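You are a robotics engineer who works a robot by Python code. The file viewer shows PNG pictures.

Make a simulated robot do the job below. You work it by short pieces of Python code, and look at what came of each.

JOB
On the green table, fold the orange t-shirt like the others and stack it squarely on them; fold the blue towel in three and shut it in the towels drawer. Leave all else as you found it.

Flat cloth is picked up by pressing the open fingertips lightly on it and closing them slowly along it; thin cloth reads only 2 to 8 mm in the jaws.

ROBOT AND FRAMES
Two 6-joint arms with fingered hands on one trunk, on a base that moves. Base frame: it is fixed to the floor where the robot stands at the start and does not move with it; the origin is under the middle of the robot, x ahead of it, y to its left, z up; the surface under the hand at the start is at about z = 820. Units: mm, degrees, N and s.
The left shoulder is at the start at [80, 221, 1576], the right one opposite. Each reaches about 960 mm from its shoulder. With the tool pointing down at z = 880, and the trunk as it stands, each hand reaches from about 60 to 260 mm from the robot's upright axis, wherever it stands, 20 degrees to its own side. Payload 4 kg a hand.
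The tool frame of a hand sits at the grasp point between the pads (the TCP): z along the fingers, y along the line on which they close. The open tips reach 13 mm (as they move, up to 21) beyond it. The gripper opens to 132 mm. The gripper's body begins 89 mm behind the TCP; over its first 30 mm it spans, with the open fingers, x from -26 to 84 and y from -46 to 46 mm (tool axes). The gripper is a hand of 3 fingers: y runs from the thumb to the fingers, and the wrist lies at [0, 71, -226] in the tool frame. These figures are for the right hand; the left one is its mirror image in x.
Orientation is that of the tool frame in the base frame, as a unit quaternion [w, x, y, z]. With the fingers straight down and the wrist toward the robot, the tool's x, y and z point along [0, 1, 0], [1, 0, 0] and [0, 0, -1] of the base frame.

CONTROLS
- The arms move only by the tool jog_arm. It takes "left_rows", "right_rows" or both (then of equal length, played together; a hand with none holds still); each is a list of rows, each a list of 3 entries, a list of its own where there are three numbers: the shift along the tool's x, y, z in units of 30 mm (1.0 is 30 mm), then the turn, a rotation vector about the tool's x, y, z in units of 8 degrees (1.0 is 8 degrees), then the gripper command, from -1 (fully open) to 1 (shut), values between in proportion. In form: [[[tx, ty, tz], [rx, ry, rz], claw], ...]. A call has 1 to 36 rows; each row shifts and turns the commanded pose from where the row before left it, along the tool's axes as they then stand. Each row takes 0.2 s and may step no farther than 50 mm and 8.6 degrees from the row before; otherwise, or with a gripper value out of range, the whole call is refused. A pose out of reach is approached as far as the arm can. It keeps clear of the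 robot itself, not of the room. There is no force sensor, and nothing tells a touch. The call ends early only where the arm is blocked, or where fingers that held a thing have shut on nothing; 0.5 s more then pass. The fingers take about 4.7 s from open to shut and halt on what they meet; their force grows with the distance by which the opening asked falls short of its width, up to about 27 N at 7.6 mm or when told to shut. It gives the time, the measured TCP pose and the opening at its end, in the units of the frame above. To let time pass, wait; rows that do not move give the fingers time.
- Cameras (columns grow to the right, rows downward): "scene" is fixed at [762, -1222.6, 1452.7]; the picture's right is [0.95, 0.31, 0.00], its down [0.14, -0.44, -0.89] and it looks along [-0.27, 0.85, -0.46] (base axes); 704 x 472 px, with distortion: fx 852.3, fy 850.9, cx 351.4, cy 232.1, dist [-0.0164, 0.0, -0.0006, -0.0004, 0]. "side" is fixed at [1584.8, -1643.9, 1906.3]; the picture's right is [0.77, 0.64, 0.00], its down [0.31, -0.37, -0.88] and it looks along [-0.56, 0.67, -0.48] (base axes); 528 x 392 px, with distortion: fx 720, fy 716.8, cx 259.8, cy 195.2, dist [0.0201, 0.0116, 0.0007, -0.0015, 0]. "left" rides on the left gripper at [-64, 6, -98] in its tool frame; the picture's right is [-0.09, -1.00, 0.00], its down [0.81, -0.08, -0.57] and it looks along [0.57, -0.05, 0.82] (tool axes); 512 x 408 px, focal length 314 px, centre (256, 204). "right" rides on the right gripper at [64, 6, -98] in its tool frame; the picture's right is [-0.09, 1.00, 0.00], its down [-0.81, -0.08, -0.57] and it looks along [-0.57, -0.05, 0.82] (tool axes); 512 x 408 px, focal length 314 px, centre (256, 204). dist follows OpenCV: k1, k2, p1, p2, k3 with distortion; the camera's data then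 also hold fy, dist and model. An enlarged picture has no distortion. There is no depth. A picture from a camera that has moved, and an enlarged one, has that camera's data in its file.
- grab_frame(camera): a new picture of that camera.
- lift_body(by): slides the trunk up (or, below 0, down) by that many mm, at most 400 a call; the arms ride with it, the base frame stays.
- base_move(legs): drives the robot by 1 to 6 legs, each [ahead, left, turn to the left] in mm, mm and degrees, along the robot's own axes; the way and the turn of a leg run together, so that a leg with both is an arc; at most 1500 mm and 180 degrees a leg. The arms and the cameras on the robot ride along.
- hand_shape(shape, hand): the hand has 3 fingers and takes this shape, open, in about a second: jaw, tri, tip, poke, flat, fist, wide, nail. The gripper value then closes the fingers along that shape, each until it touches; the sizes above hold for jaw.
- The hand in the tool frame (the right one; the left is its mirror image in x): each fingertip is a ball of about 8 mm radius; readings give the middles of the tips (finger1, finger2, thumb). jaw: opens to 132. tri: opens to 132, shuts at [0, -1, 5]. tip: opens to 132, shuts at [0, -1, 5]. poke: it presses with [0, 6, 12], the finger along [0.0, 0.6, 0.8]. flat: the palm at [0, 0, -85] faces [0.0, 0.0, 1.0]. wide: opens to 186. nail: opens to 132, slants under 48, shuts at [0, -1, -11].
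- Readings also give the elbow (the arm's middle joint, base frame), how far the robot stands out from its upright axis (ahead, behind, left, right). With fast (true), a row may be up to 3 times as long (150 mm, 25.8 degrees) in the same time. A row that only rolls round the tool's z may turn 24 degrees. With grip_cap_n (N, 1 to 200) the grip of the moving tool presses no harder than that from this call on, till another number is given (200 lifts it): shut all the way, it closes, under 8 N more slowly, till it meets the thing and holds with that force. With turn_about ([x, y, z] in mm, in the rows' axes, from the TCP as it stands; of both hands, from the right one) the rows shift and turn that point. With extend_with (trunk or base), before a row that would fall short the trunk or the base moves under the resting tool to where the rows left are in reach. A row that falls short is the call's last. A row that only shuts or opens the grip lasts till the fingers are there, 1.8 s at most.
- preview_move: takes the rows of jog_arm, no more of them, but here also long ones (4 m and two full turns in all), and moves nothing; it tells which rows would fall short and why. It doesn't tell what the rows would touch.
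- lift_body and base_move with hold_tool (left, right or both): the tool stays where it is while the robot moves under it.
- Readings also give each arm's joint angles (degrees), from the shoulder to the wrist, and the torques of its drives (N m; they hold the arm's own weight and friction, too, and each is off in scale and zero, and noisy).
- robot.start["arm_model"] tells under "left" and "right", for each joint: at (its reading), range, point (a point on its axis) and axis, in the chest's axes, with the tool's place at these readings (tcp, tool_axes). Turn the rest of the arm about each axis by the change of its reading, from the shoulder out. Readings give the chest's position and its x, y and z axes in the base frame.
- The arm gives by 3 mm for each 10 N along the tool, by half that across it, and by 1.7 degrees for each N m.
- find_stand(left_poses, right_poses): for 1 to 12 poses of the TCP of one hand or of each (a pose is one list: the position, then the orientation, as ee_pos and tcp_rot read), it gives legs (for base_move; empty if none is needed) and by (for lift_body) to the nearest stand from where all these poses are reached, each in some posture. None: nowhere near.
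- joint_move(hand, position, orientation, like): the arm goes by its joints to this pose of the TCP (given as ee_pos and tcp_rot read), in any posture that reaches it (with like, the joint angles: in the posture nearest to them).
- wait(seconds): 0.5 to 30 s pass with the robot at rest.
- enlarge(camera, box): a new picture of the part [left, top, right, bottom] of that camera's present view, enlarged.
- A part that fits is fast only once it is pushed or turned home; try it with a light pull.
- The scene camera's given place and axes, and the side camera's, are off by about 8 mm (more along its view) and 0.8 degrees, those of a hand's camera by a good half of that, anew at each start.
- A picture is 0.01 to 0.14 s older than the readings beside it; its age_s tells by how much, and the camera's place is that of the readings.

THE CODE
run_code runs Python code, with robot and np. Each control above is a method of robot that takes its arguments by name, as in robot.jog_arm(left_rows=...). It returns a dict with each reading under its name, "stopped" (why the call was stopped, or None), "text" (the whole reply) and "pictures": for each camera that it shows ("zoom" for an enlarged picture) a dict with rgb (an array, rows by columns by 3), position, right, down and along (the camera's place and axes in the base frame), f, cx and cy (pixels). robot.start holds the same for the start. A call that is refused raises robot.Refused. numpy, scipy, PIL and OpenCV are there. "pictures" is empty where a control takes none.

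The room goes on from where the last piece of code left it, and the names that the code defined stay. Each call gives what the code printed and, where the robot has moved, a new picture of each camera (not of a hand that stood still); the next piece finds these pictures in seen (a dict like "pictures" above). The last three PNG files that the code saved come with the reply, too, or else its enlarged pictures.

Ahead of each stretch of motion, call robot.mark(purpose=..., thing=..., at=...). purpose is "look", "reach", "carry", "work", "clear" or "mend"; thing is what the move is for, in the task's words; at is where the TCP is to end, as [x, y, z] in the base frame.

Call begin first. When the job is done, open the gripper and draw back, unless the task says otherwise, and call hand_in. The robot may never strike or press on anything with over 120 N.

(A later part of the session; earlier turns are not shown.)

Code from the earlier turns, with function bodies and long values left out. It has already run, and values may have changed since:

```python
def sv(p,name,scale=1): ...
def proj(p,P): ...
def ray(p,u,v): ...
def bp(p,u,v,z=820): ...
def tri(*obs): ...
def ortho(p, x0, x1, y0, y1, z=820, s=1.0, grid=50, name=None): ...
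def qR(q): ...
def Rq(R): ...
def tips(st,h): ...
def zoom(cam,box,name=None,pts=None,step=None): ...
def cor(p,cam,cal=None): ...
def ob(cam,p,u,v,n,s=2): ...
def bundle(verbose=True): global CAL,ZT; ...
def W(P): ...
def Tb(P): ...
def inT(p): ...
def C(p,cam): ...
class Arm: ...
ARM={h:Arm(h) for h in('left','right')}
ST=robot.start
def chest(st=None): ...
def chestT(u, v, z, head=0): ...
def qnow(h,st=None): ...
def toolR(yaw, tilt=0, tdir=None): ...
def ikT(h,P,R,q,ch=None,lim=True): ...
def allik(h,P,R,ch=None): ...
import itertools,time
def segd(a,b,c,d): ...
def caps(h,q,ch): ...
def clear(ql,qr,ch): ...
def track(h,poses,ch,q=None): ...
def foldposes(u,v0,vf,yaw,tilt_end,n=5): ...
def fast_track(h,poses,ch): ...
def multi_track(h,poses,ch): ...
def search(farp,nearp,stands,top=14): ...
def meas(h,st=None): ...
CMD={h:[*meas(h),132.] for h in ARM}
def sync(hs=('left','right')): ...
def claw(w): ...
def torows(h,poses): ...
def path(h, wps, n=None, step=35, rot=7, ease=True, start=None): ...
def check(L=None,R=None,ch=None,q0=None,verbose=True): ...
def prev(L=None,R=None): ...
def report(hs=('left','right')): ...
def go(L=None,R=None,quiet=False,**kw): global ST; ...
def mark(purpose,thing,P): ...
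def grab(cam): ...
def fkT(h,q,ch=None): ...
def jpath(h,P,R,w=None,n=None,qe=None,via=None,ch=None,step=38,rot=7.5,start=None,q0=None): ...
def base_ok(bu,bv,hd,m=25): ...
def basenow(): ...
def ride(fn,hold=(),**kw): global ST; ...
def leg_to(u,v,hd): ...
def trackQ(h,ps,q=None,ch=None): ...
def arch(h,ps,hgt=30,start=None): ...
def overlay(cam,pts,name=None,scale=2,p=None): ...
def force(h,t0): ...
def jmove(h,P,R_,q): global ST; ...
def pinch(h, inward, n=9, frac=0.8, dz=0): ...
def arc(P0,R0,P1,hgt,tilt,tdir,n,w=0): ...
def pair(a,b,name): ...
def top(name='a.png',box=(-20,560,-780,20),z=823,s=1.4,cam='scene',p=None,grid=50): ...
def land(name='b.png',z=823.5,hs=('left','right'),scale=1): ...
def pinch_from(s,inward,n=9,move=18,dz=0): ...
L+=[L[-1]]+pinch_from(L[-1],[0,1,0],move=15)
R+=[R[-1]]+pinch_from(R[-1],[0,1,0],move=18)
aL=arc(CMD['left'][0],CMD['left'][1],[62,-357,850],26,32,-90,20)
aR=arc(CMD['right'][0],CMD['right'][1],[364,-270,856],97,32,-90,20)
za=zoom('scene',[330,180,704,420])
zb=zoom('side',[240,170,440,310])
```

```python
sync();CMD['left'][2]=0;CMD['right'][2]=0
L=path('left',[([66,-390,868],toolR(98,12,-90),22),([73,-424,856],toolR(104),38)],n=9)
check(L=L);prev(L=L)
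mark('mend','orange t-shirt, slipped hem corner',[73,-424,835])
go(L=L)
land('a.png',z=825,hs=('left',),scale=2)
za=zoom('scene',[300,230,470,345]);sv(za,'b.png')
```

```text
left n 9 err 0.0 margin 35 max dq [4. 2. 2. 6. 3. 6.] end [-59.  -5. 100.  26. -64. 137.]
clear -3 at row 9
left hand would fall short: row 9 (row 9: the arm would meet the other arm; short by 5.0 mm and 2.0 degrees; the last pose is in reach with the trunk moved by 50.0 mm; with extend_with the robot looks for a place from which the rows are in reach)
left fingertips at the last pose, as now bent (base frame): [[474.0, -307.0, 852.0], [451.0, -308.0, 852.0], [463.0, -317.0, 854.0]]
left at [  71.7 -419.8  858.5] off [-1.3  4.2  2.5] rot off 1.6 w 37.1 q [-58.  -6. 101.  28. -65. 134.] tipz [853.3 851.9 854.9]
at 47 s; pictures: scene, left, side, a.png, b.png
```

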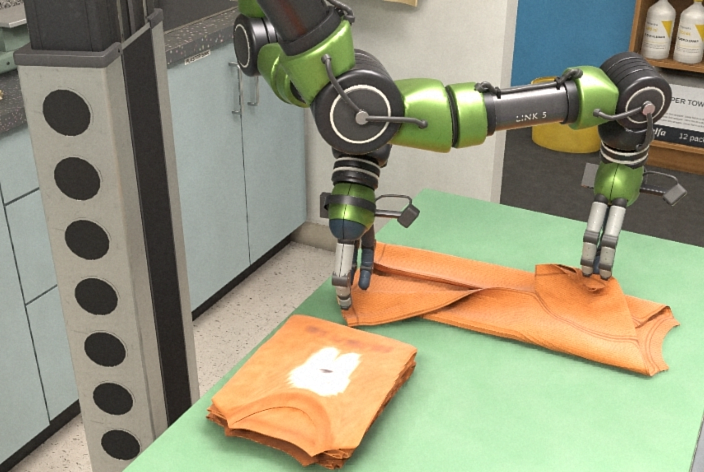

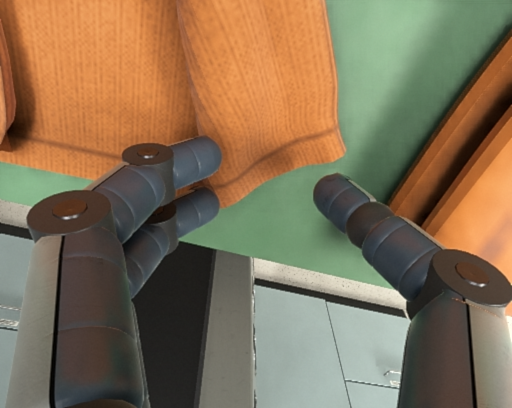

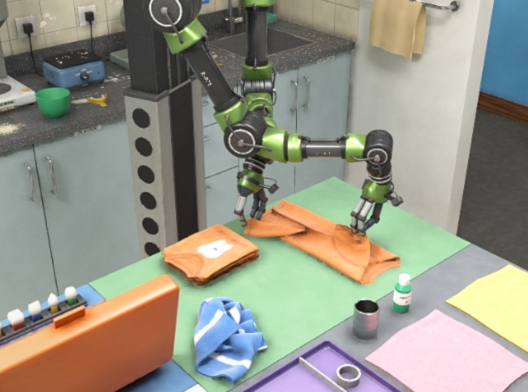

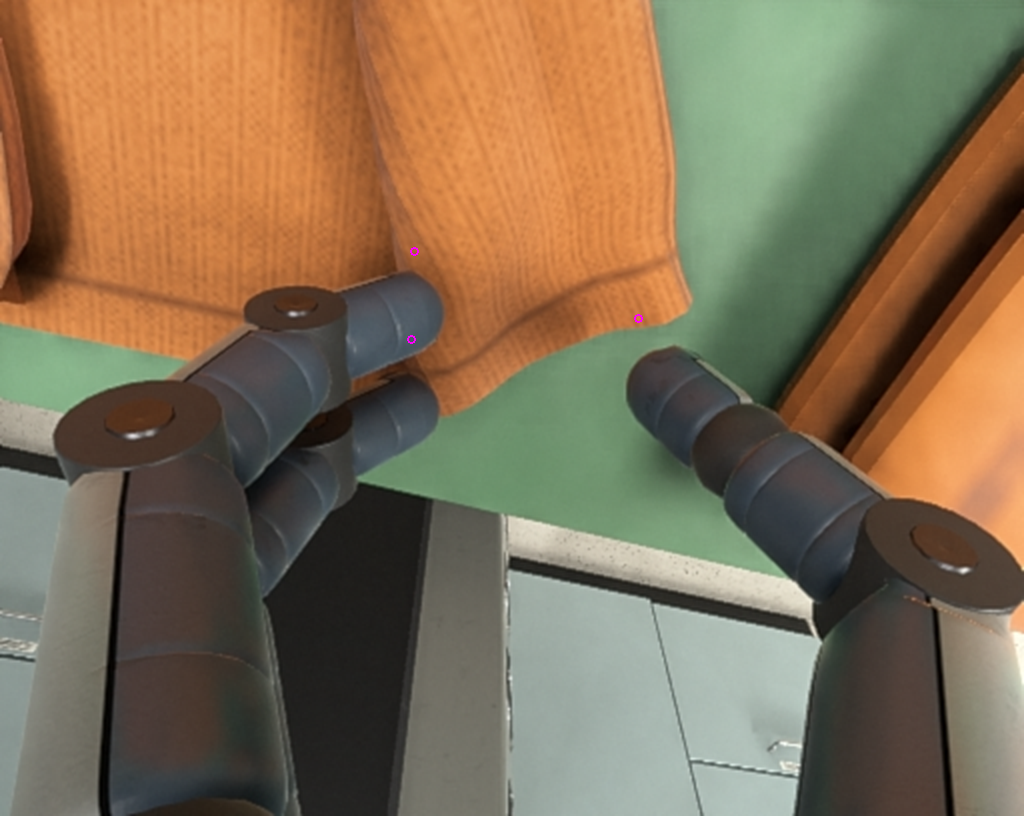

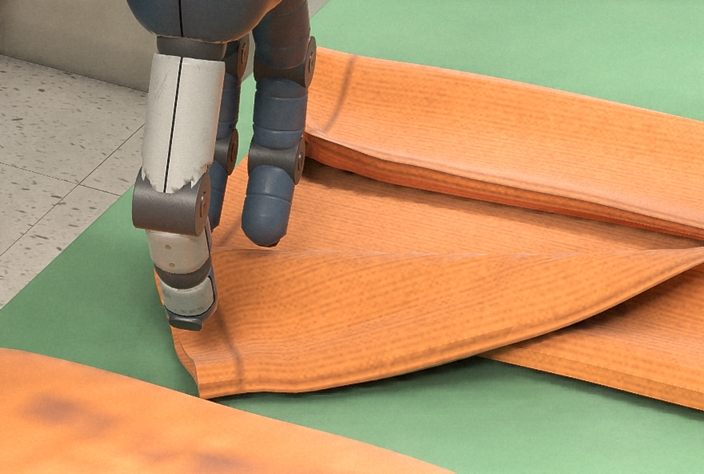

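```python
lc=C(seen['left'],'left');sc=C(za,'scene')
print(tri((lc,346,151),(sc,200,398)),tri((lc,337,129),(sc,243,392)))
print(bp(lc,222,207,828),bp(lc,222,207,838),bp(sc,155,265,828),bp(sc,155,265,838))
sync(['left'])
for yaw,tl in((104,12),(98,12),(98,0),(92,12)):
    L=path('left',[([88,-428,846],toolR(yaw),None),([88,-428,834],None,None)],n=8)
    R=path('right',[([364,-272,860],toolR(-90,tl,-90),0)],n=8)
    check(L,R)
```

```text
(array([  86.3 , -457.14,  825.5 ]), [0.4, 0.4]) (array([  95.9 , -447.57,  825.5 ]), [1.4, 1.4])
[  37.41 -409.2   828.  ] [  44.78 -407.93  838.  ] [  37.83 -396.87  828.  ] [  45.53 -410.89  838.  ]
left n 8 err 0.1 margin 37 max dq [0. 1. 1. 0. 1. 0.] end [-58.  -2.  94.  28. -61. 134.]
right n 8 err 0.1 margin 28 max dq [1. 1. 1. 2. 2. 1.] end [-10.  18.  74.  24. -78. 119.]
clear -2 at row 4
left n 8 err 0.1 margin 38 max dq [0. 1. 1. 0. 1. 1.] end [-57.  -2.  93.  31. -65. 127.]
right n 8 err 0.1 margin 28 max dq [1. 1. 1. 2. 2. 1.] end [-10.  18.  74.  24. -78. 119.]
clear -4 at row 4
left n 8 err 0.1 margin 38 max dq [0. 1. 1. 0. 1. 1.] end [-57.  -2.  93.  31. -65. 127.]
right n 8 err 0.2 margin 28 max dq [2. 1. 2. 4. 2. 3.] end [ -5.  14.  78.  37. -75. 112.]
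clear 0 at row 3
left n 8 err 0.2 margin 39 max dq [0. 1. 1. 1. 1. 2.] end [-57.  -1.  92.  34. -68. 121.]
right n 8 err 0.1 margin 28 max dq [1. 1. 1. 2. 2. 1.] end [-10.  18.  74.  24. -78. 119.]
clear -6 at row 5
at 47 s; pictures: none, as the robot has not moved
```

```python
c0,Rc0=chest()
for dz in(0,30,60):
  for tl in(12,0,-15):
    ch=(c0+[0,0,dz],Rc0);o=[]
    qr,e=ikT('right',[364,-274,862],toolR(-90,tl,-90),qnow('right'),ch)
    for P,Rl in(([90,-436,834],toolR(104)),([88,-420,834],toolR(104)),([70,-385,875],toolR(98,15,-90))):
        ql,e2=ikT('left',P,Rl,qnow('left'),ch);o.append(round(clear(ql,qr,ch)))
    print(dz,tl,o,qr.round(),round(e,1))
```

```text
0 12 [2, 14, 56] [ -9.  18.  75.  24. -78. 119.] 0.0
0 0 [12, 24, 62] [ -4.  14.  78.  37. -75. 112.] 0.0
0 -15 [23, 36, 73] [  2.  11.  78.  54. -73. 101.] 0.0
30 12 [18, 29, 74] [ -9.  18.  69.  25. -73. 117.] 0.0
30 0 [25, 37, 78] [ -4.  15.  72.  38. -71. 109.] 0.0
30 -15 [36, 49, 86] [  2.  12.  72.  55. -70.  96.] 0.0
60 12 [38, 46, 91] [ -9.  20.  62.  26. -68. 114.] 0.0
60 0 [40, 51, 96] [ -4.  16.  66.  39. -67. 105.] 0.0
60 -15 [50, 63, 101] [  2.  13.  65.  57. -67.  91.] 0.0
at 47 s; pictures: none, as the robot has not moved
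```

```python
R=path('right',[([364,-274,862],toolR(-90,0,-90),0)],n=7)
L=[tuple(CMD['left'])]*2+path('left',[([87,-428,852],toolR(104),38),([88,-428,834],None,None)],n=7)
L+=[L[-1]]+pinch_from(L[-1],[-.24,.97,0],n=10,move=9,dz=-1.5)
R+=[R[-1]]*(len(L)-len(R))
check(L,R);t=robot.preview_move(left_rows=torows('left',L),right_rows=torows('right',R))['text'];print(t)
if 'every row' in t:
    go(L,R)
    for h in ARM: print(h,ST[h+'_fingertips'])
    za=zoom('scene',[300,230,470,345]);sv(za,'b.png')
```

```text
left n 20 err 0.2 margin 37 max dq [0. 1. 1. 1. 1. 1.] end [-57.  -3.  94.  28. -62. 133.]
right n 20 err 0.0 margin 28 max dq [2. 2. 2. 5. 2. 3.] end [ -4.  14.  78.  37. -75. 112.]
clear 5 at row 0
every row is in reach
left fingertips at the last pose, as now bent (base frame): [[487.0, -280.0, 828.0], [463.0, -282.0, 826.0], [479.0, -336.0, 829.0]]
right fingertips at the last pose, as now bent (base frame): [[786.0, -216.0, 860.0], [762.0, -214.0, 859.0], [775.0, -211.0, 864.0]]
left at [  87.2 -420.   833.7] off [ 1.4 -0.7  1.2] rot off 0.4 w 9.0 q [-58.  -4.  95.  28. -62. 133.] tipz [830.5 830.5 833.4]
right at [ 364.  -274.9  861.7] off [ 0.  -0.9 -0.3] rot off 0.2 w 3.2 q [ -4.  14.  79.  36. -76. 112.] tipz [859.7 858.1 864. ]
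left [[-12.4, 6.8, 3.2], [12.1, 7.0, 3.1], [0.0, -5.8, 0.3]]
right [[12.5, 2.3, 2.0], [-11.6, 5.0, 3.6], [0.1, 0.3, -2.3]]
at 51 s; pictures: scene, right, left, side, b.png
```

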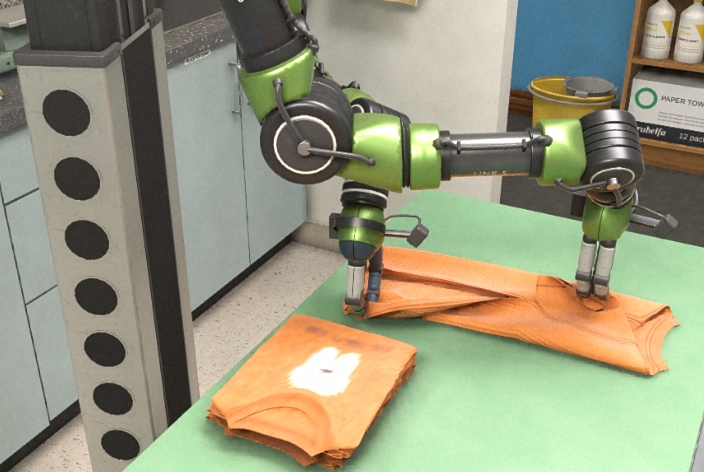

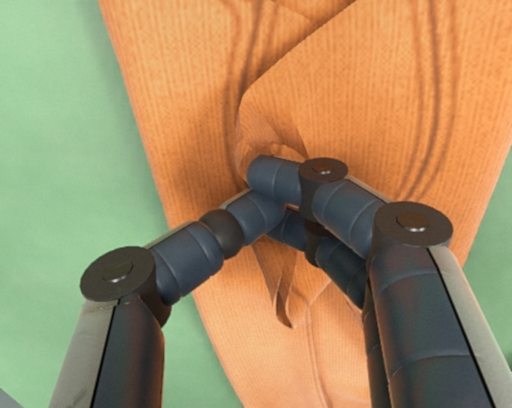

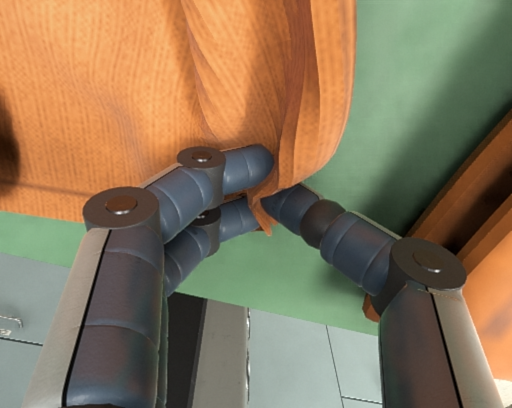

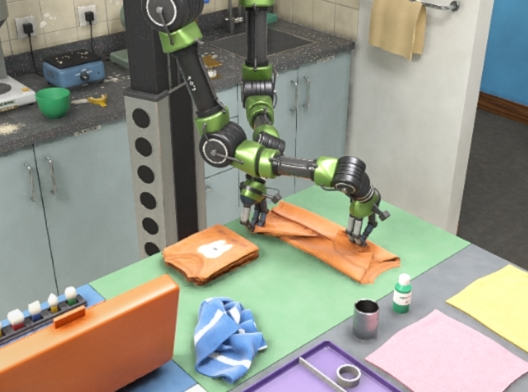

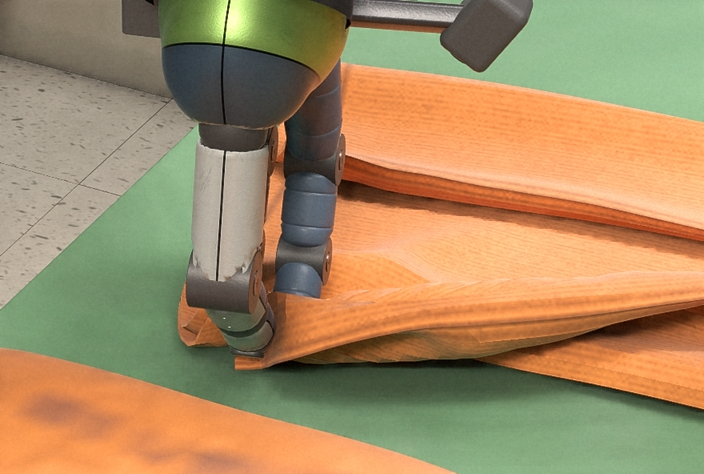

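```python
L=path('left',[([82,-412,858],toolR(101,5,-90),0),([66,-385,868],toolR(95,16,-90),0),([54,-354,852],toolR(88,28,-90),0)],n=14)
check(L=L)
mark('work','orange t-shirt, fold the right hem corner in',[54,-354,852])
go(L=L)
za=zoom('scene',[330,180,704,420]);zb=zoom('side',[240,170,440,310]);pair(za,zb,'a.png');top('b.png',z=826)
```

```text
left n 14 err 0.1 margin 34 max dq [2. 1. 3. 4. 2. 4.] end [-31. -14.  98.  69. -81.  86.]
clear 26 at row 1
left at [  54.9 -354.   852.2] off [ 0.9 -0.   0.2] rot off 0.3 w 9.0 q [-31. -14.  98.  68. -80.  86.] tipz [846.4 845.9 854.7]
at 55 s; pictures: scene, left, side, a.png, b.png
```

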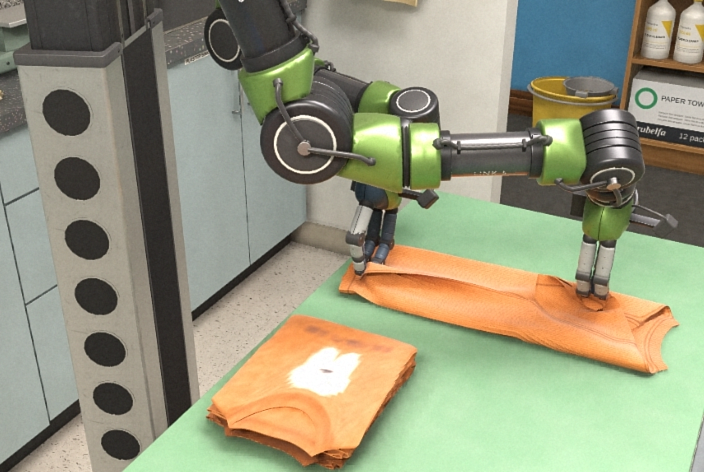

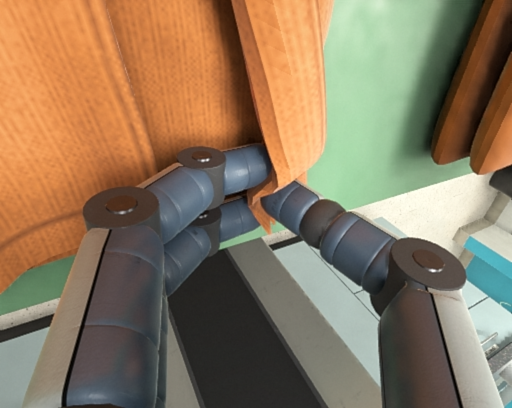

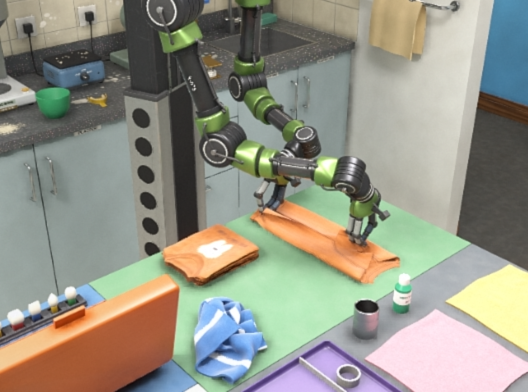

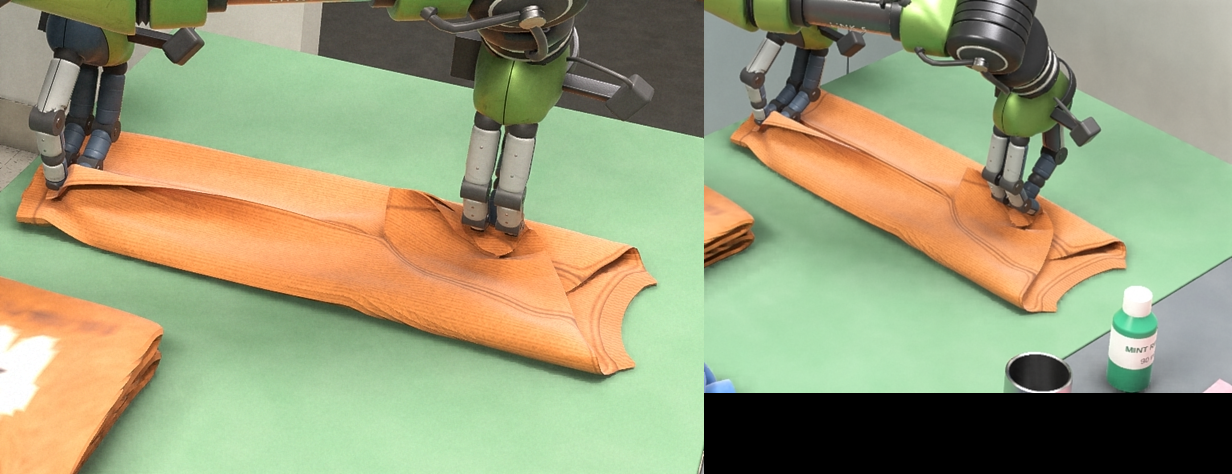

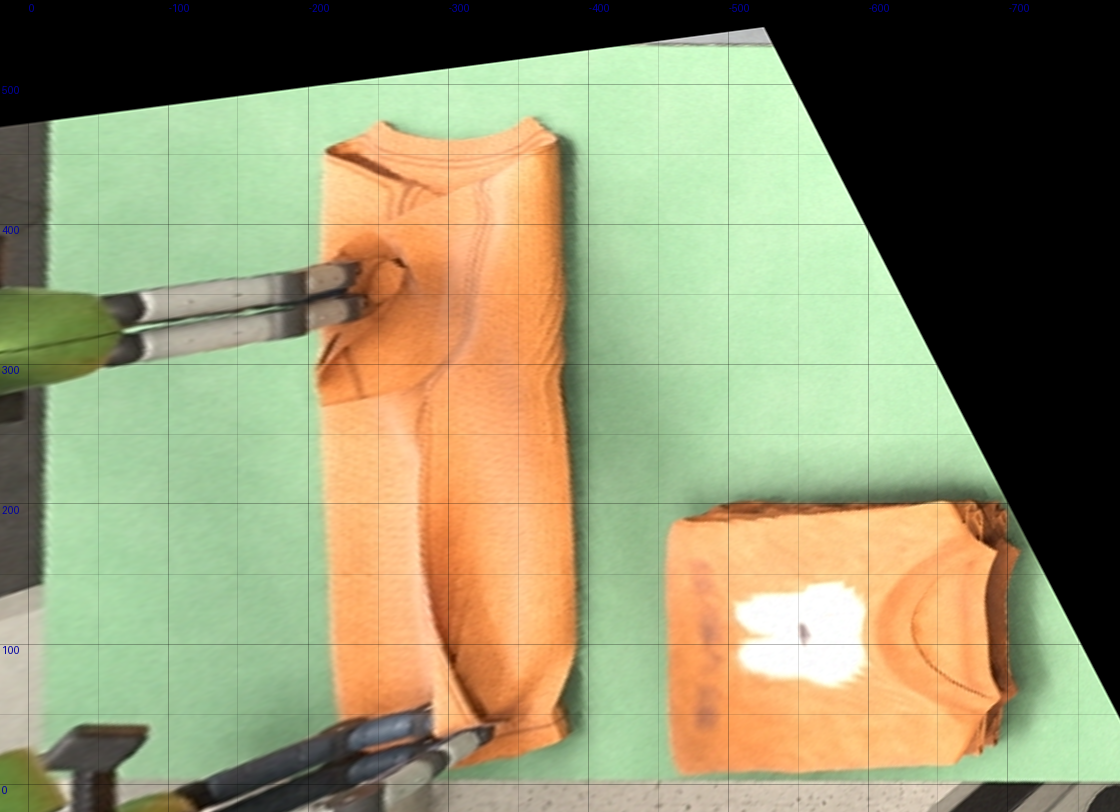

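```python
L=path('left',[([54,-354,847],toolR(88,26,-90),0),([54,-347,850],toolR(88,22,-90),24)],n=9,ease=False)
R=path('right',[([364,-290,852],toolR(-90,14,-90),0),([364,-284,856],toolR(-90,16,-90),24)],n=9,ease=False)
check(L,R)
go(L,R)
za=zoom('scene',[330,180,704,420]);zb=zoom('side',[240,170,440,310]);pair(za,zb,'a.png');top('b.png',z=826)
```

```text
left n 9 err 0.0 margin 35 max dq [0. 1. 1. 1. 0. 1.] end [-33. -14. 100.  62. -80.  91.]
right n 9 err 0.2 margin 36 max dq [1. 1. 1. 2. 1. 2.] end [-10.  19.  73.  21. -79. 120.]
clear 113 at row 9
left at [  54.6 -347.   849.2] off [ 0.6  0.  -0.8] rot off 0.1 w 22.4 q [-33. -14. 101.  62. -80.  90.] tipz [837.7 835.9 852.8]
right at [ 363.8 -284.5  856.4] off [-0.2 -0.5  0.4] rot off 0.1 w 23.0 q [-10.  18.  74.  20. -79. 120.] tipz [856.6 856.5 846.7]
at 57 s; pictures: scene, right, left, side, a.png, b.png
```

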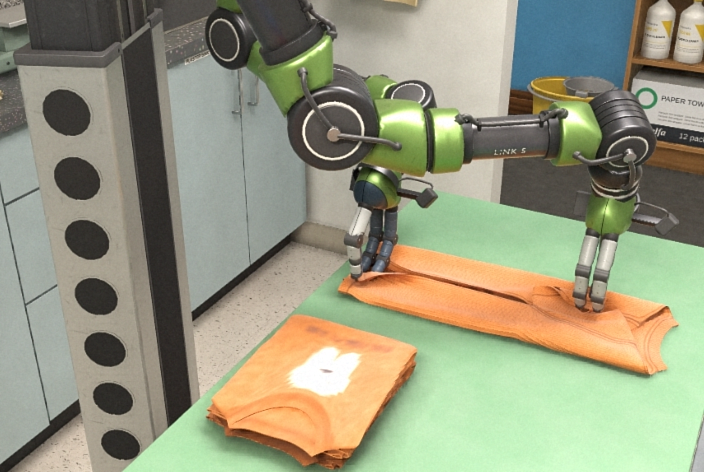

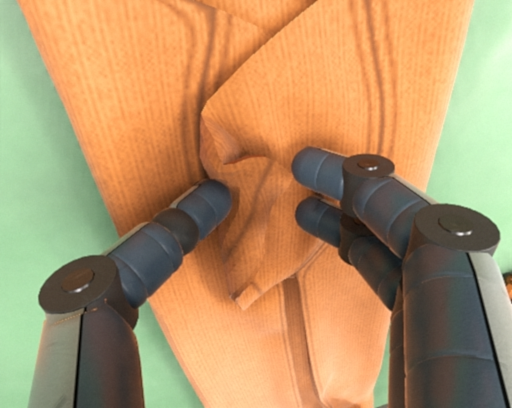

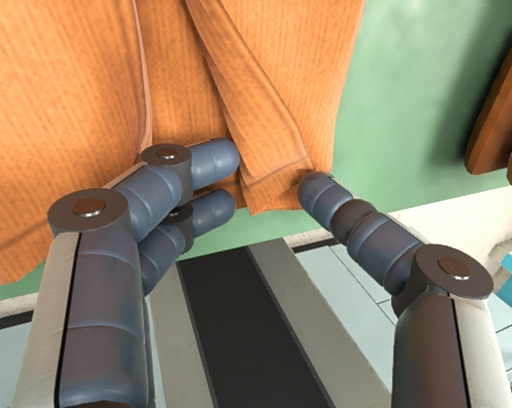

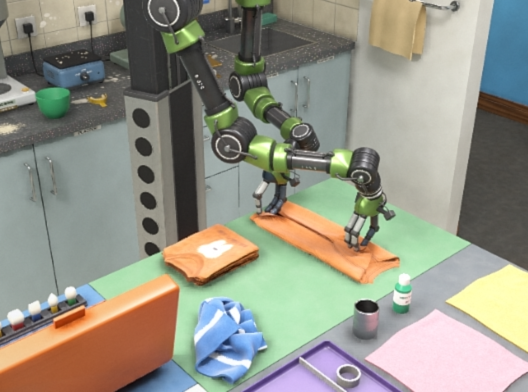

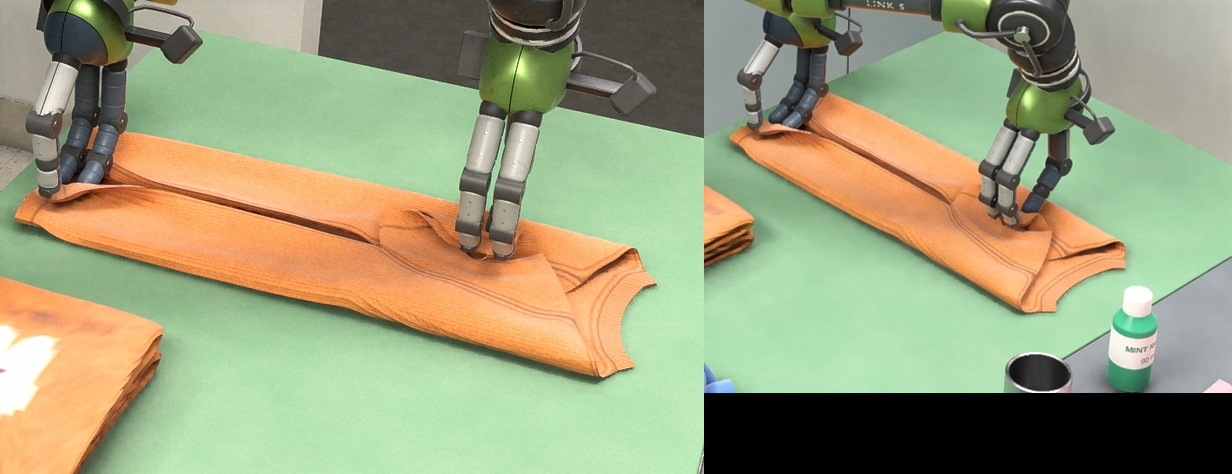

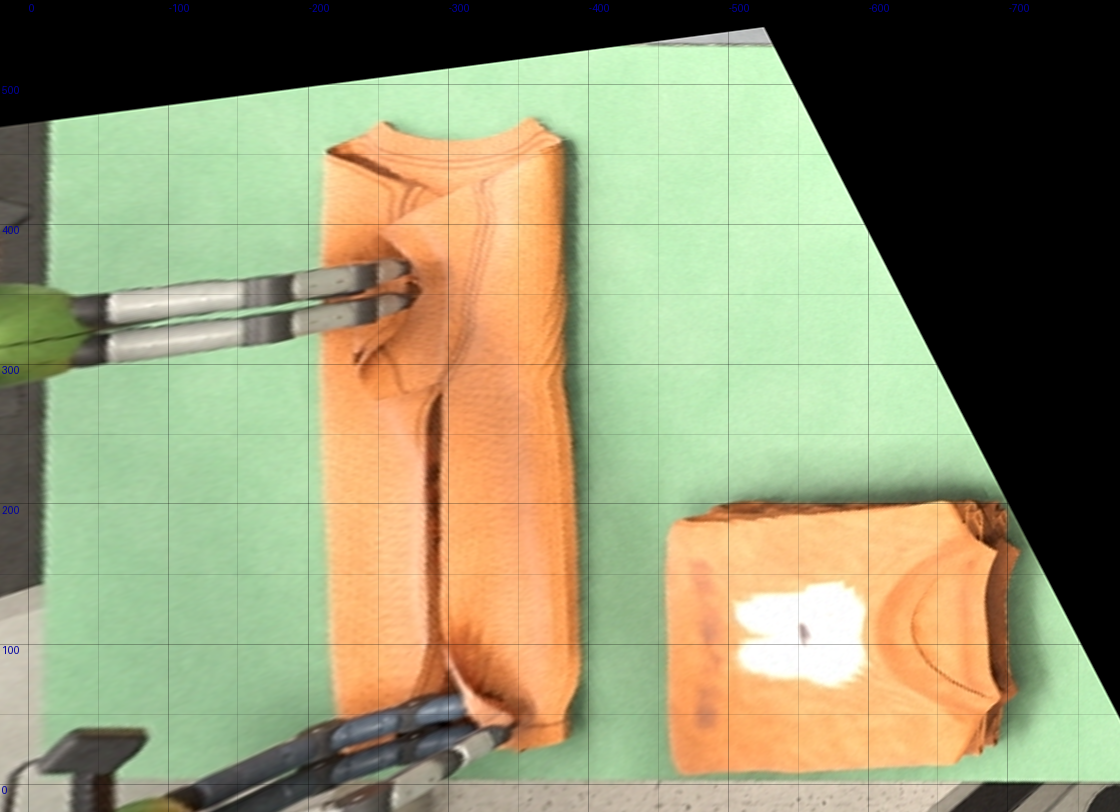

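```python
L=path('left',[([57,-351,849],toolR(88,0,-90),None),([54,-325,852],toolR(88,12,90),None),([50,-280,852],toolR(88,12,90),None)],n=12)
R=path('right',[([359,-288,852],toolR(-90,-2,-90),None),([357,-255,853],toolR(-90,8,90),None),([357,-205,852],toolR(-90,8,90),None)],n=12)
check(L,R);prev(L,R)
mark('work','orange t-shirt, brush the folded side flat',[357,-205,852])
go(L,R)
za=zoom('scene',[330,180,704,420]);zb=zoom('side',[240,170,440,310]);pair(za,zb,'a.png');top('b.png',z=826)
```

```text
left n 12 err 0.0 margin 29 max dq [3. 2. 1. 5. 2. 4.] end [-45. -13. 108.  26. -86. 111.]
right n 12 err 0.2 margin 36 max dq [2. 1. 2. 3. 2. 2.] end [ -9.  17.  71.  45. -66. 110.]
clear 61 at row 9
every row is in reach
left fingertips at the last pose, as now bent (base frame): [[480.0, -147.0, 851.0], [457.0, -142.0, 850.0], [461.0, -184.0, 842.0]]
right fingertips at the last pose, as now bent (base frame): [[788.0, -163.0, 843.0], [764.0, -159.0, 843.0], [783.0, -121.0, 851.0]]
left at [  50.3 -280.1  851.8] off [ 0.3 -0.1 -0.2] rot off 0.4 w 22.4 q [-45. -13. 109.  26. -85. 111.] tipz [851.2 850.1 843.3]
right at [ 357.  -205.   852.1] off [0.  0.  0.1] rot off 0.1 w 23.0 q [ -9.  16.  72.  44. -66. 110.] tipz [843.7 843.5 850.8]
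at 60 s; pictures: scene, right, left, side, a.png, b.png
```

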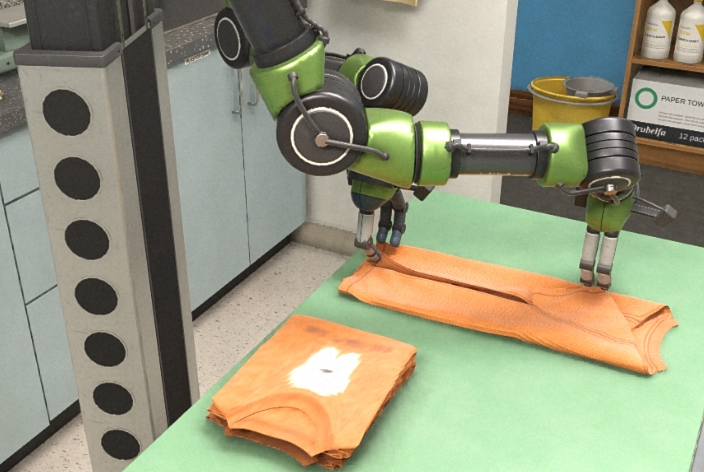

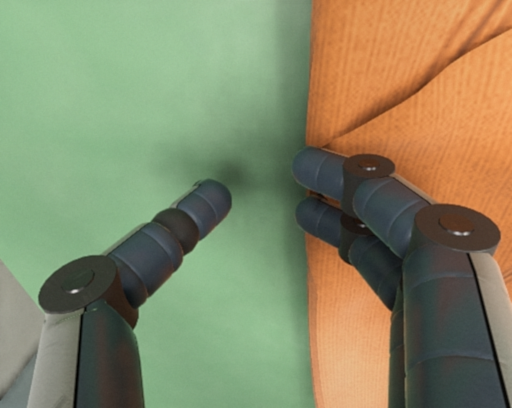

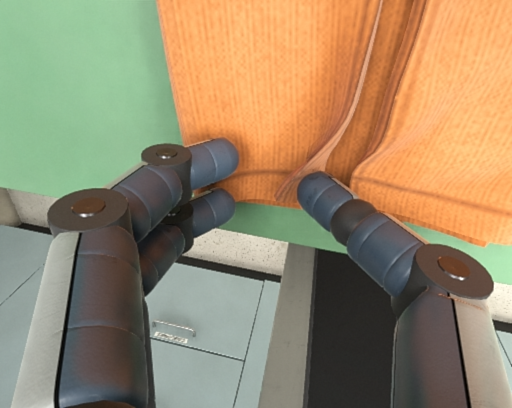

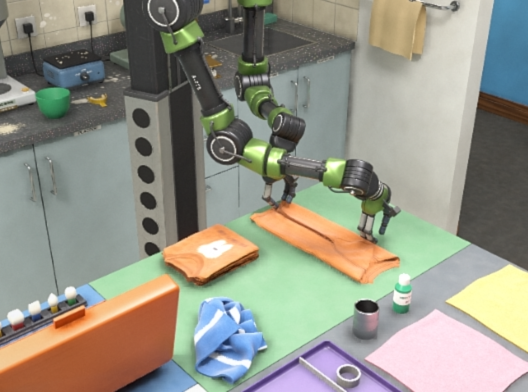

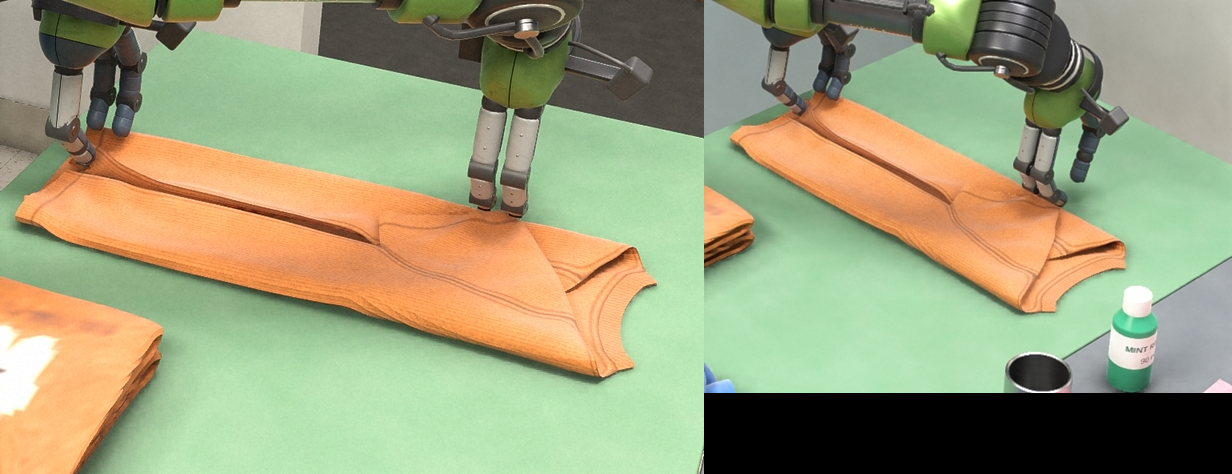

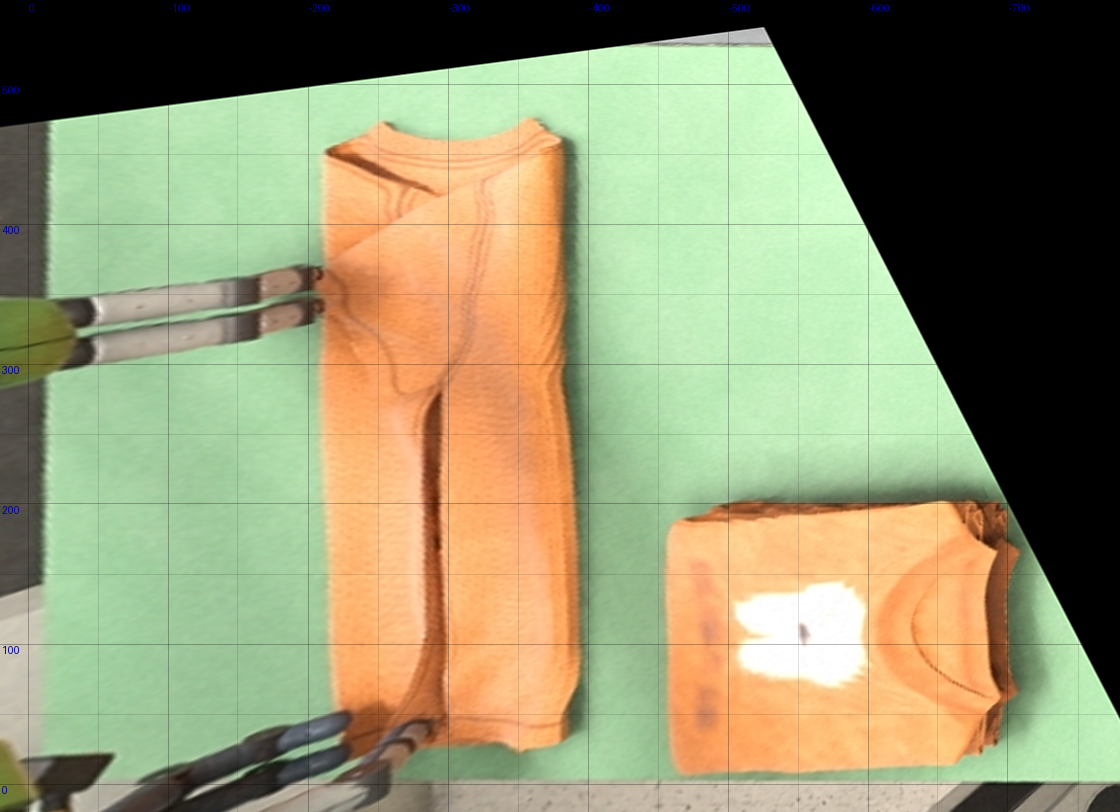

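```python
def halfposes(v,y0,y1,tl):
    out=[]
    for t in np.linspace(0,1,7):
        th=np.pi*t;out.append((np.array([48+377*(1-np.cos(th))/2,v,834+24*t+165*np.sin(th)]),toolR(y0+(y1-y0)*t,tl*t,180)))
    out.append((np.array([480,v,855]),toolR(y1)))
    return out
res=[]
for bu,z in itertools.product([-200,-230,-260,-290],[1300,1350,1400,1450]):
    ch=chestT(bu,-302,z,0)
    for y0,y1,tl in itertools.product([130,140,150,160],[150,160],[0,20]):
        Q=None
        q,e=ikT('left',*halfposes(-243,y0,y1,tl)[0],[-30,0,100,20,-60,140],ch)
        if e>1: continue
        Q=track('left',halfposes(-243,y0,y1,tl),ch,q)
        if Q is None: continue
        Qr=Q*[1,1,1,1,1,1]
        q,e=ikT('right',*halfposes(-361,-y0,-y1,tl)[0],Q[0],ch)
        Qr=track('right',halfposes(-361,-y0,-y1,tl),ch,q) if e<1 else None
        if Qr is None: continue
        cl=min(clear(a,b,ch) for a,b in zip(Q,Qr));mg=min(ARM['left'].margin(q) for q in Q)
        res.append((round(cl),round(mg),bu,z,y0,y1,tl,Q[:,1].min().round(),Q[:,2].min().round(),Q[:,4].max().round(),Q[:,4].min().round()))
for r in sorted(res,key=lambda r:-(r[4]+r[6]+3*min(r[1],8)))[:30]: print(r)
```

```text
(22, 6, -230, 1450, 130, 150, 20, np.float64(-29.0), np.float64(32.0), np.float64(-43.0), np.float64(-95.0))
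(22, 5, -260, 1400, 130, 150, 20, np.float64(-26.0), np.float64(30.0), np.float64(-48.0), np.float64(-102.0))
(22, 4, -200, 1450, 130, 150, 20, np.float64(-33.0), np.float64(49.0), np.float64(-48.0), np.float64(-96.0))
(22, 4, -230, 1400, 130, 150, 20, np.float64(-30.0), np.float64(48.0), np.float64(-53.0), np.float64(-103.0))
(22, 3, -260, 1350, 130, 150, 20, np.float64(-25.0), np.float64(45.0), np.float64(-57.0), np.float64(-109.0))
(22, 2, -200, 1400, 130, 150, 20, np.float64(-34.0), np.float64(60.0), np.float64(-56.0), np.float64(-104.0))
(22, 8, -260, 1400, 130, 150, 0, np.float64(-26.0), np.float64(43.0), np.float64(-48.0), np.float64(-94.0))
(22, 1, -230, 1350, 130, 150, 20, np.float64(-29.0), np.float64(58.0), np.float64(-61.0), np.float64(-111.0))
(22, 1, -290, 1350, 130, 160, 20, np.float64(-20.0), np.float64(25.0), np.float64(-49.0), np.float64(-107.0))
(22, 7, -230, 1450, 130, 150, 0, np.float64(-29.0), np.float64(44.0), np.float64(-43.0), np.float64(-86.0))
(22, 7, -290, 1350, 130, 150, 0, np.float64(-20.0), np.float64(40.0), np.float64(-51.0), np.float64(-100.0))
(22, 0, -230, 1450, 130, 160, 20, np.float64(-29.0), np.float64(35.0), np.float64(-42.0), np.float64(-94.0))
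(22, 0, -260, 1400, 130, 160, 20, np.float64(-26.0), np.float64(33.0), np.float64(-46.0), np.float64(-101.0))
(22, 0, -290, 1300, 130, 150, 20, np.float64(-18.0), np.float64(38.0), np.float64(-60.0), np.float64(-115.0))
(22, 6, -230, 1400, 130, 150, 0, np.float64(-30.0), np.float64(56.0), np.float64(-53.0), np.float64(-95.0))
(22, 5, -260, 1350, 130, 150, 0, np.float64(-25.0), np.float64(54.0), np.float64(-57.0), np.float64(-102.0))
(22, 1, -290, 1350, 140, 150, 0, np.float64(-21.0), np.float64(40.0), np.float64(-51.0), np.float64(-99.0))
(22, 4, -290, 1300, 130, 150, 0, np.float64(-18.0), np.float64(50.0), np.float64(-60.0), np.float64(-110.0))
(22, 3, -230, 1350, 130, 150, 0, np.float64(-29.0), np.float64(65.0), np.float64(-61.0), np.float64(-103.0))
(22, 2, -200, 1450, 130, 150, 0, np.float64(-33.0), np.float64(56.0), np.float64(-48.0), np.float64(-86.0))
(22, 1, -200, 1400, 130, 150, 0, np.float64(-34.0), np.float64(66.0), np.float64(-56.0), np.float64(-95.0))
(22, 1, -260, 1300, 130, 150, 0, np.float64(-22.0), np.float64(62.0), np.float64(-65.0), np.float64(-111.0))
at 60 s; pictures: none, as the robot has not moved
```

```python
def half1(tl):
    out=[]
    for t in np.linspace(0,1,7):
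        th=np.pi*t;out.append((np.array([48+377*(1-np.cos(th))/2,-300,834+24*t+160*np.sin(th)]),toolR(0,tl*t+15*np.sin(th),0)))
    out.append((np.array([480,-300,855]),toolR(0,12)))
    return out
def carry1():
    return [(np.array([265,-300,842]),toolR(0,30)),(np.array([300,-300,960]),toolR(0,25)),(np.array([270,-360,1100]),toolR(30,15,-20)),(np.array([180,-550,1110]),toolR(75,10,-70)),(np.array([128,-740,1080]),toolR(90,5,-90)),(np.array([128,-620,1010]),toolR(90,20,-90)),(np.array([128,-510,885]),toolR(90,40,-90))]
def info(h,poses,ch):
    q,e=ikT(h,*poses[0],[0,10,80,0,-90,0],ch)
    if e>1: return 'x0'
    Q=[];E=[]
    for P,R_ in poses:
        q,e=ikT(h,P,R_,q,ch);Q.append(q);E.append(e)
    Q=np.array(Q)
    if max(E)>1: return 'x'+''.join(str(i) for i,e in enumerate(E) if e>1)
    return 'm%d q2>%d'%(min(ARM[h].margin(q) for q in Q),Q[:,1].min())
for bu,bv,hd in[(-211,-375,22),(-170,-400,22),(-170,-450,30),(-170,-400,0),(-170,-480,0),(-190,-400,-20),(-190,-300,-30)]:
  for z in(1465,1520,1570):
    ch=chestT(bu,bv,z,hd)
    print(bu,bv,hd,z,base_ok(bu,bv,hd),'| R fold',info('right',half1(0),ch),info('right',half1(-10),ch),'| L fold',info('left',half1(0),ch),'| R carry',info('right',carry1(),ch),'| L carry',info('left',carry1(),ch))
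```

```text
-211 -375 22 1465 True | R fold x1234567 x1234567 | L fold x0 | R carry x123456 | L carry x12
-211 -375 22 1520 True | R fold x234567 x234567 | L fold x0 | R carry x1236 | L carry x2
-211 -375 22 1570 True | R fold x23467 x234567 | L fold x123567 | R carry x236 | L carry x2
-170 -400 22 1465 False | R fold x12345 x123456 | L fold x0 | R carry x123456 | L carry x12
-170 -400 22 1520 False | R fold x234567 x234567 | L fold x0 | R carry x23456 | L carry x12
-170 -400 22 1570 False | R fold x3467 x23467 | L fold x1234567 | R carry x2356 | L carry x2
-170 -450 30 1465 True | R fold x2345 x123456 | L fold x0 | R carry x123456 | L carry x12
-170 -450 30 1520 True | R fold x234567 x234567 | L fold x0 | R carry x23456 | L carry x2
-170 -450 30 1570 True | R fold x3467 x3467 | L fold x1234567 | R carry x2356 | L carry x2
-170 -400 0 1465 True | R fold x1234567 x1234567 | L fold x0 | R carry x12356 | L carry x12
-170 -400 0 1520 True | R fold x23467 x234567 | L fold x1234567 | R carry x2356 | L carry x12
-170 -400 0 1570 True | R fold x3567 x234567 | L fold x23467 | R carry x2356 | L carry x2
-170 -480 0 1465 True | R fold x1234567 x1234567 | L fold x0 | R carry x23456 | L carry x12
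-170 -480 0 1520 True | R fold x23567 x23567 | L fold x0 | R carry x23456 | L carry x12
-170 -480 0 1570 True | R fold x567 x567 | L fold x123467 | R carry x2356 | L carry x2
-190 -400 -20 1465 True | R fold x1234567 x1234567 | L fold x0 | R carry x23456 | L carry x12
-190 -400 -20 1520 True | R fold x123567 x1234567 | L fold x12345 | R carry x2356 | L carry x12
-190 -400 -20 1570 True | R fold x4567 x234567 | L fold x234567 | R carry x0 | L carry x2
-190 -300 -30 1465 True | R fold x0 x0 | L fold x123456 | R carry x1236 | L carry x12
-190 -300 -30 1520 True | R fold x123567 x123567 | L fold x2345 | R carry x23 | L carry x12
-190 -300 -30 1570 True | R fold x23567 x1234567 | L fold x234567 | R carry x23 | L carry x2
at 60 s; pictures: none, as the robot has not moved
```

```python
def half2(tl,t0=0):
    out=[]
    for t in np.linspace(0,1,13):
        th=np.pi*t;out.append((np.array([48+377*(1-np.cos(th))/2,-300,834+24*t+160*np.sin(th)]),toolR(180,-t0*(1-t)+tl*t,180)))
    out.append((np.array([480,-300,855]),toolR(180)))
    return out
def carry2(t0):
    K=[([265,-300,842],toolR(180,t0,0),0),([300,-300,960],toolR(180,t0/2,0),0),([280,-360,1100],toolR(200),0),([190,-550,1110],toolR(250),0),([128,-740,1080],toolR(270,5,-90),0),([128,-620,1010],toolR(270,20,-90),0),([128,-510,885],toolR(270,40,-90),0)]
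    return [(np.array(K[0][0],float),K[0][1])]+[(a,b) for a,b,c in path('left',K[1:],n=18,ease=False,start=K[0])]
QPARK=np.array([65,-5,95,40,-80,70.])
def info2(h,poses,ch,q0=[-30,0,100,-40,-60,-110]):
    q,e=ikT(h,*poses[0],q0,ch)
    if e>1: return 'x0'
    Q=[];E=[]
    for P,R_ in poses:
        q,e=ikT(h,P,R_,q,ch);Q.append(q);E.append(e)
    Q=np.array(Q)
    if max(E)>1: return 'x'+','.join(str(i) for i,e in enumerate(E) if e>1)
    return 'm%d q2>%d q6<%d dq%d cl%d'%(min(ARM[h].margin(q) for q in Q),Q[:,1].min(),Q[:,4].max(),np.abs(np.diff(Q,axis=0)).max(),min(clear(q,QPARK,ch) for q in Q[::2]))
for bu,bv,hd in[(-211,-375,22),(-211,-375,10),(-230,-375,0),(-230,-330,-10),(-230,-375,-15),(-230,-300,-25)]:
  for z in(1465,1410,1350):
    ch=chestT(bu,bv,z,hd)
    print(bu,bv,hd,z,base_ok(bu,bv,hd),'| fold',info2('left',half2(20),ch),'| carry',info2('left',carry2(0),ch),'|',info2('left',carry2(25),ch))
```

```text
-211 -375 22 1465 True | fold x11,12,13 | carry x8,9,10,11,12,13,14,15,16 | x8,9,10,11,12,13,14,15,16
-211 -375 22 1410 True | fold x11,12,13 | carry x7,8,9,10,11,12,13,14,15,16,17 | x7,8,9,10,11,12,13,14,15,16,17
-211 -375 22 1350 True | fold x12 | carry x6,7,8,9,10,11,12,13,14,15,16,17 | x6,7,8,9,10,11,12,13,14,15,16,17
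-211 -375 10 1465 False | fold x12 | carry x7,8,9,10,11,12,13,14,15,16 | x7,8,9,10,11,12,13,14,15,16
-211 -375 10 1410 False | fold m7 q2>-25 q6<-47 dq16 cl180 | carry x6,7,8,9,10,11,12,13,14,15,16,17 | x6,7,8,9,10,11,12,13,14,15,16,17
-211 -375 10 1350 False | fold m3 q2>-24 q6<-58 dq16 cl179 | carry x5,6,7,8,9,10,11,12,13,14,15,16,17,18 | x5,6,7,8,9,10,11,12,13,14,15,16,17,18
-230 -375 0 1465 True | fold m5 q2>-27 q6<-39 dq20 cl216 | carry x7,8,9,10,11,12,13,14,15,16 | x7,8,9,10,11,12,13,14,15,16
-230 -375 0 1410 True | fold m6 q2>-28 q6<-51 dq17 cl214 | carry x6,7,8,9,10,11,12,13,14,15,16,17 | x6,7,8,9,10,11,12,13,14,15,16,17
-230 -375 0 1350 True | fold m2 q2>-27 q6<-61 dq17 cl214 | carry x5,6,7,8,9,10,11,12,13,14,15,16,17,18 | x5,6,7,8,9,10,11,12,13,14,15,16,17,18
-230 -330 -10 1465 True | fold m11 q2>-27 q6<-45 dq17 cl204 | carry x7,8,9,10,11,12,13,14,15,16 | x7,8,9,10,11,12,13,14,15,16
-230 -330 -10 1410 True | fold m9 q2>-28 q6<-55 dq17 cl202 | carry x6,7,8,9,10,11,12,13,14,15,16,17 | x6,7,8,9,10,11,12,13,14,15,16,17
-230 -330 -10 1350 True | fold m0 q2>-27 q6<-65 dq18 cl202 | carry x4,5,6,7,8,9,10,11,12,13,14,15,16,17,18 | x5,6,7,8,9,10,11,12,13,14,15,16,17,18
-230 -375 -15 1465 True | fold m5 q2>-36 q6<-48 dq18 cl255 | carry x6,7,8,9,10,11,12,13,14,15,16 | x6,7,8,9,10,11,12,13,14,15,16
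-230 -375 -15 1410 True | fold m3 q2>-37 q6<-57 dq19 cl253 | carry x5,6,7,8,9,10,11,12,13,14,15,16,17 | x5,6,7,8,9,10,11,12,13,14,15,16,17
-230 -375 -15 1350 True | fold x2,3,4,6 | carry x4,5,6,7,8,9,10,11,12,13,14,15,16,17,18 | x5,6,7,8,9,10,11,12,13,14,15,16,17,18
-230 -300 -25 1465 True | fold m11 q2>-31 q6<-51 dq18 cl221 | carry x6,7,8,9,10,11,12,13,14,15,16 | x6,7,8,9,10,11,12,13,14,15,16
-230 -300 -25 1410 True | fold m5 q2>-32 q6<-60 dq18 cl219 | carry x5,6,7,8,9,10,11,12,13,14,15,16,17 | x5,6,7,8,9,10,11,12,13,14,15,16,17
-230 -300 -25 1350 True | fold x3,4,5,6 | carry x4,5,6,7,8,9,10,11,12,13,14,15,16,17,18 | x4,5,6,7,8,9,10,11,12,13,14,15,16,17,18
at 60 s; pictures: none, as the robot has not moved
```

```python
def carry2(t0):
    K=[([265,-300,842],toolR(180,t0,0),0),([300,-300,950],toolR(180,t0/3,0),0),([290,-350,1080],toolR(200,15),0),([200,-550,1100],toolR(250,42),0),([128,-740,1080],toolR(270,52),0),([128,-620,1010],toolR(270,50),0),([128,-510,885],toolR(270,48),0)]
    return [(np.array(K[0][0],float),K[0][1])]+[(a,b) for a,b,c in path('left',K[1:],n=24,ease=False,start=K[0])]
for bu,bv,hd in[(-211,-375,22),(-240,-375,10),(-230,-375,0),(-230,-330,-10),(-230,-300,-15),(-230,-300,-25)]:
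  for z in(1500,1465,1430):
    ch=chestT(bu,bv,z,hd)
    print(bu,bv,hd,z,base_ok(bu,bv,hd),'| fold',info2('left',half2(20),ch),'| carry',info2('left',carry2(0),ch),'|',info2('left',carry2(22),ch))
```

```text
-211 -375 22 1500 True | fold x10,11,12,13 | carry m0 q2>8 q6<-47 dq12 cl-72 | m0 q2>1 q6<-29 dq20 cl-70
-211 -375 22 1465 True | fold x11,12,13 | carry x10,11,12,13 | x10,11,12,13
-211 -375 22 1430 True | fold x11,12,13 | carry x9,10,11,12,13,14 | x9,10,11,12,13,14
-240 -375 10 1500 True | fold x11,12,13 | carry x11,12 | x11,12,13
-240 -375 10 1465 True | fold x11,12,13 | carry x9,10,11,12,13,14 | x9,10,11,12,13,14
-240 -375 10 1430 True | fold x12,13 | carry x8,9,10,11,12,13,14,15 | x8,9,10,11,12,13,14,15
-230 -375 0 1500 True | fold x12,13 | carry x9,10,11,12,13,14 | x9,10,11,12,13,14
-230 -375 0 1465 True | fold m5 q2>-27 q6<-39 dq20 cl216 | carry x8,9,10,11,12,13,14,15 | x8,9,10,11,12,13,14,15
-230 -375 0 1430 True | fold m6 q2>-28 q6<-47 dq16 cl214 | carry x7,8,9,10,11,12,13,14,15 | x7,8,9,10,11,12,13,14,15,16
-230 -330 -10 1500 True | fold m10 q2>-26 q6<-38 dq19 cl209 | carry x8,9,10,11,12,13 | x9,10,11,12,13,14
-230 -330 -10 1465 True | fold m11 q2>-27 q6<-45 dq17 cl204 | carry x7,8,9,10,11,12,13,14 | x7,8,9,10,11,12,13,14,15
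-230 -330 -10 1430 True | fold m10 q2>-28 q6<-52 dq17 cl203 | carry x6,7,8,9,10,11,12,13,14,15 | x6,7,8,9,10,11,12,13,14,15
-230 -300 -15 1500 False | fold m14 q2>-25 q6<-40 dq16 cl199 | carry x8,9,10,11,12,13 | x8,9,10,11,12,13
-230 -300 -15 1465 False | fold m13 q2>-26 q6<-47 dq17 cl194 | carry x7,8,9,10,11,12,13,14 | x7,8,9,10,11,12,13,14
-230 -300 -15 1430 False | fold m12 q2>-26 q6<-54 dq17 cl192 | carry x6,7,8,9,10,11,12,13,14,15 | x6,7,8,9,10,11,12,13,14,15
-230 -300 -25 1500 True | fold m12 q2>-31 q6<-45 dq18 cl225 | carry x8,9,10,11,12,13,14 | x8,9,10,11,12,13,14
-230 -300 -25 1465 True | fold m11 q2>-31 q6<-51 dq18 cl221 | carry x6,7,8,9,10,11,12,13,14,15 | x7,8,9,10,11,12,13,14,15
-230 -300 -25 1430 True | fold m7 q2>-32 q6<-57 dq18 cl219 | carry x6,7,8,9,10,11,12,13,14,15,16 | x6,7,8,9,10,11,12,13,14,15,16
at 60 s; pictures: none, as the robot has not moved
```

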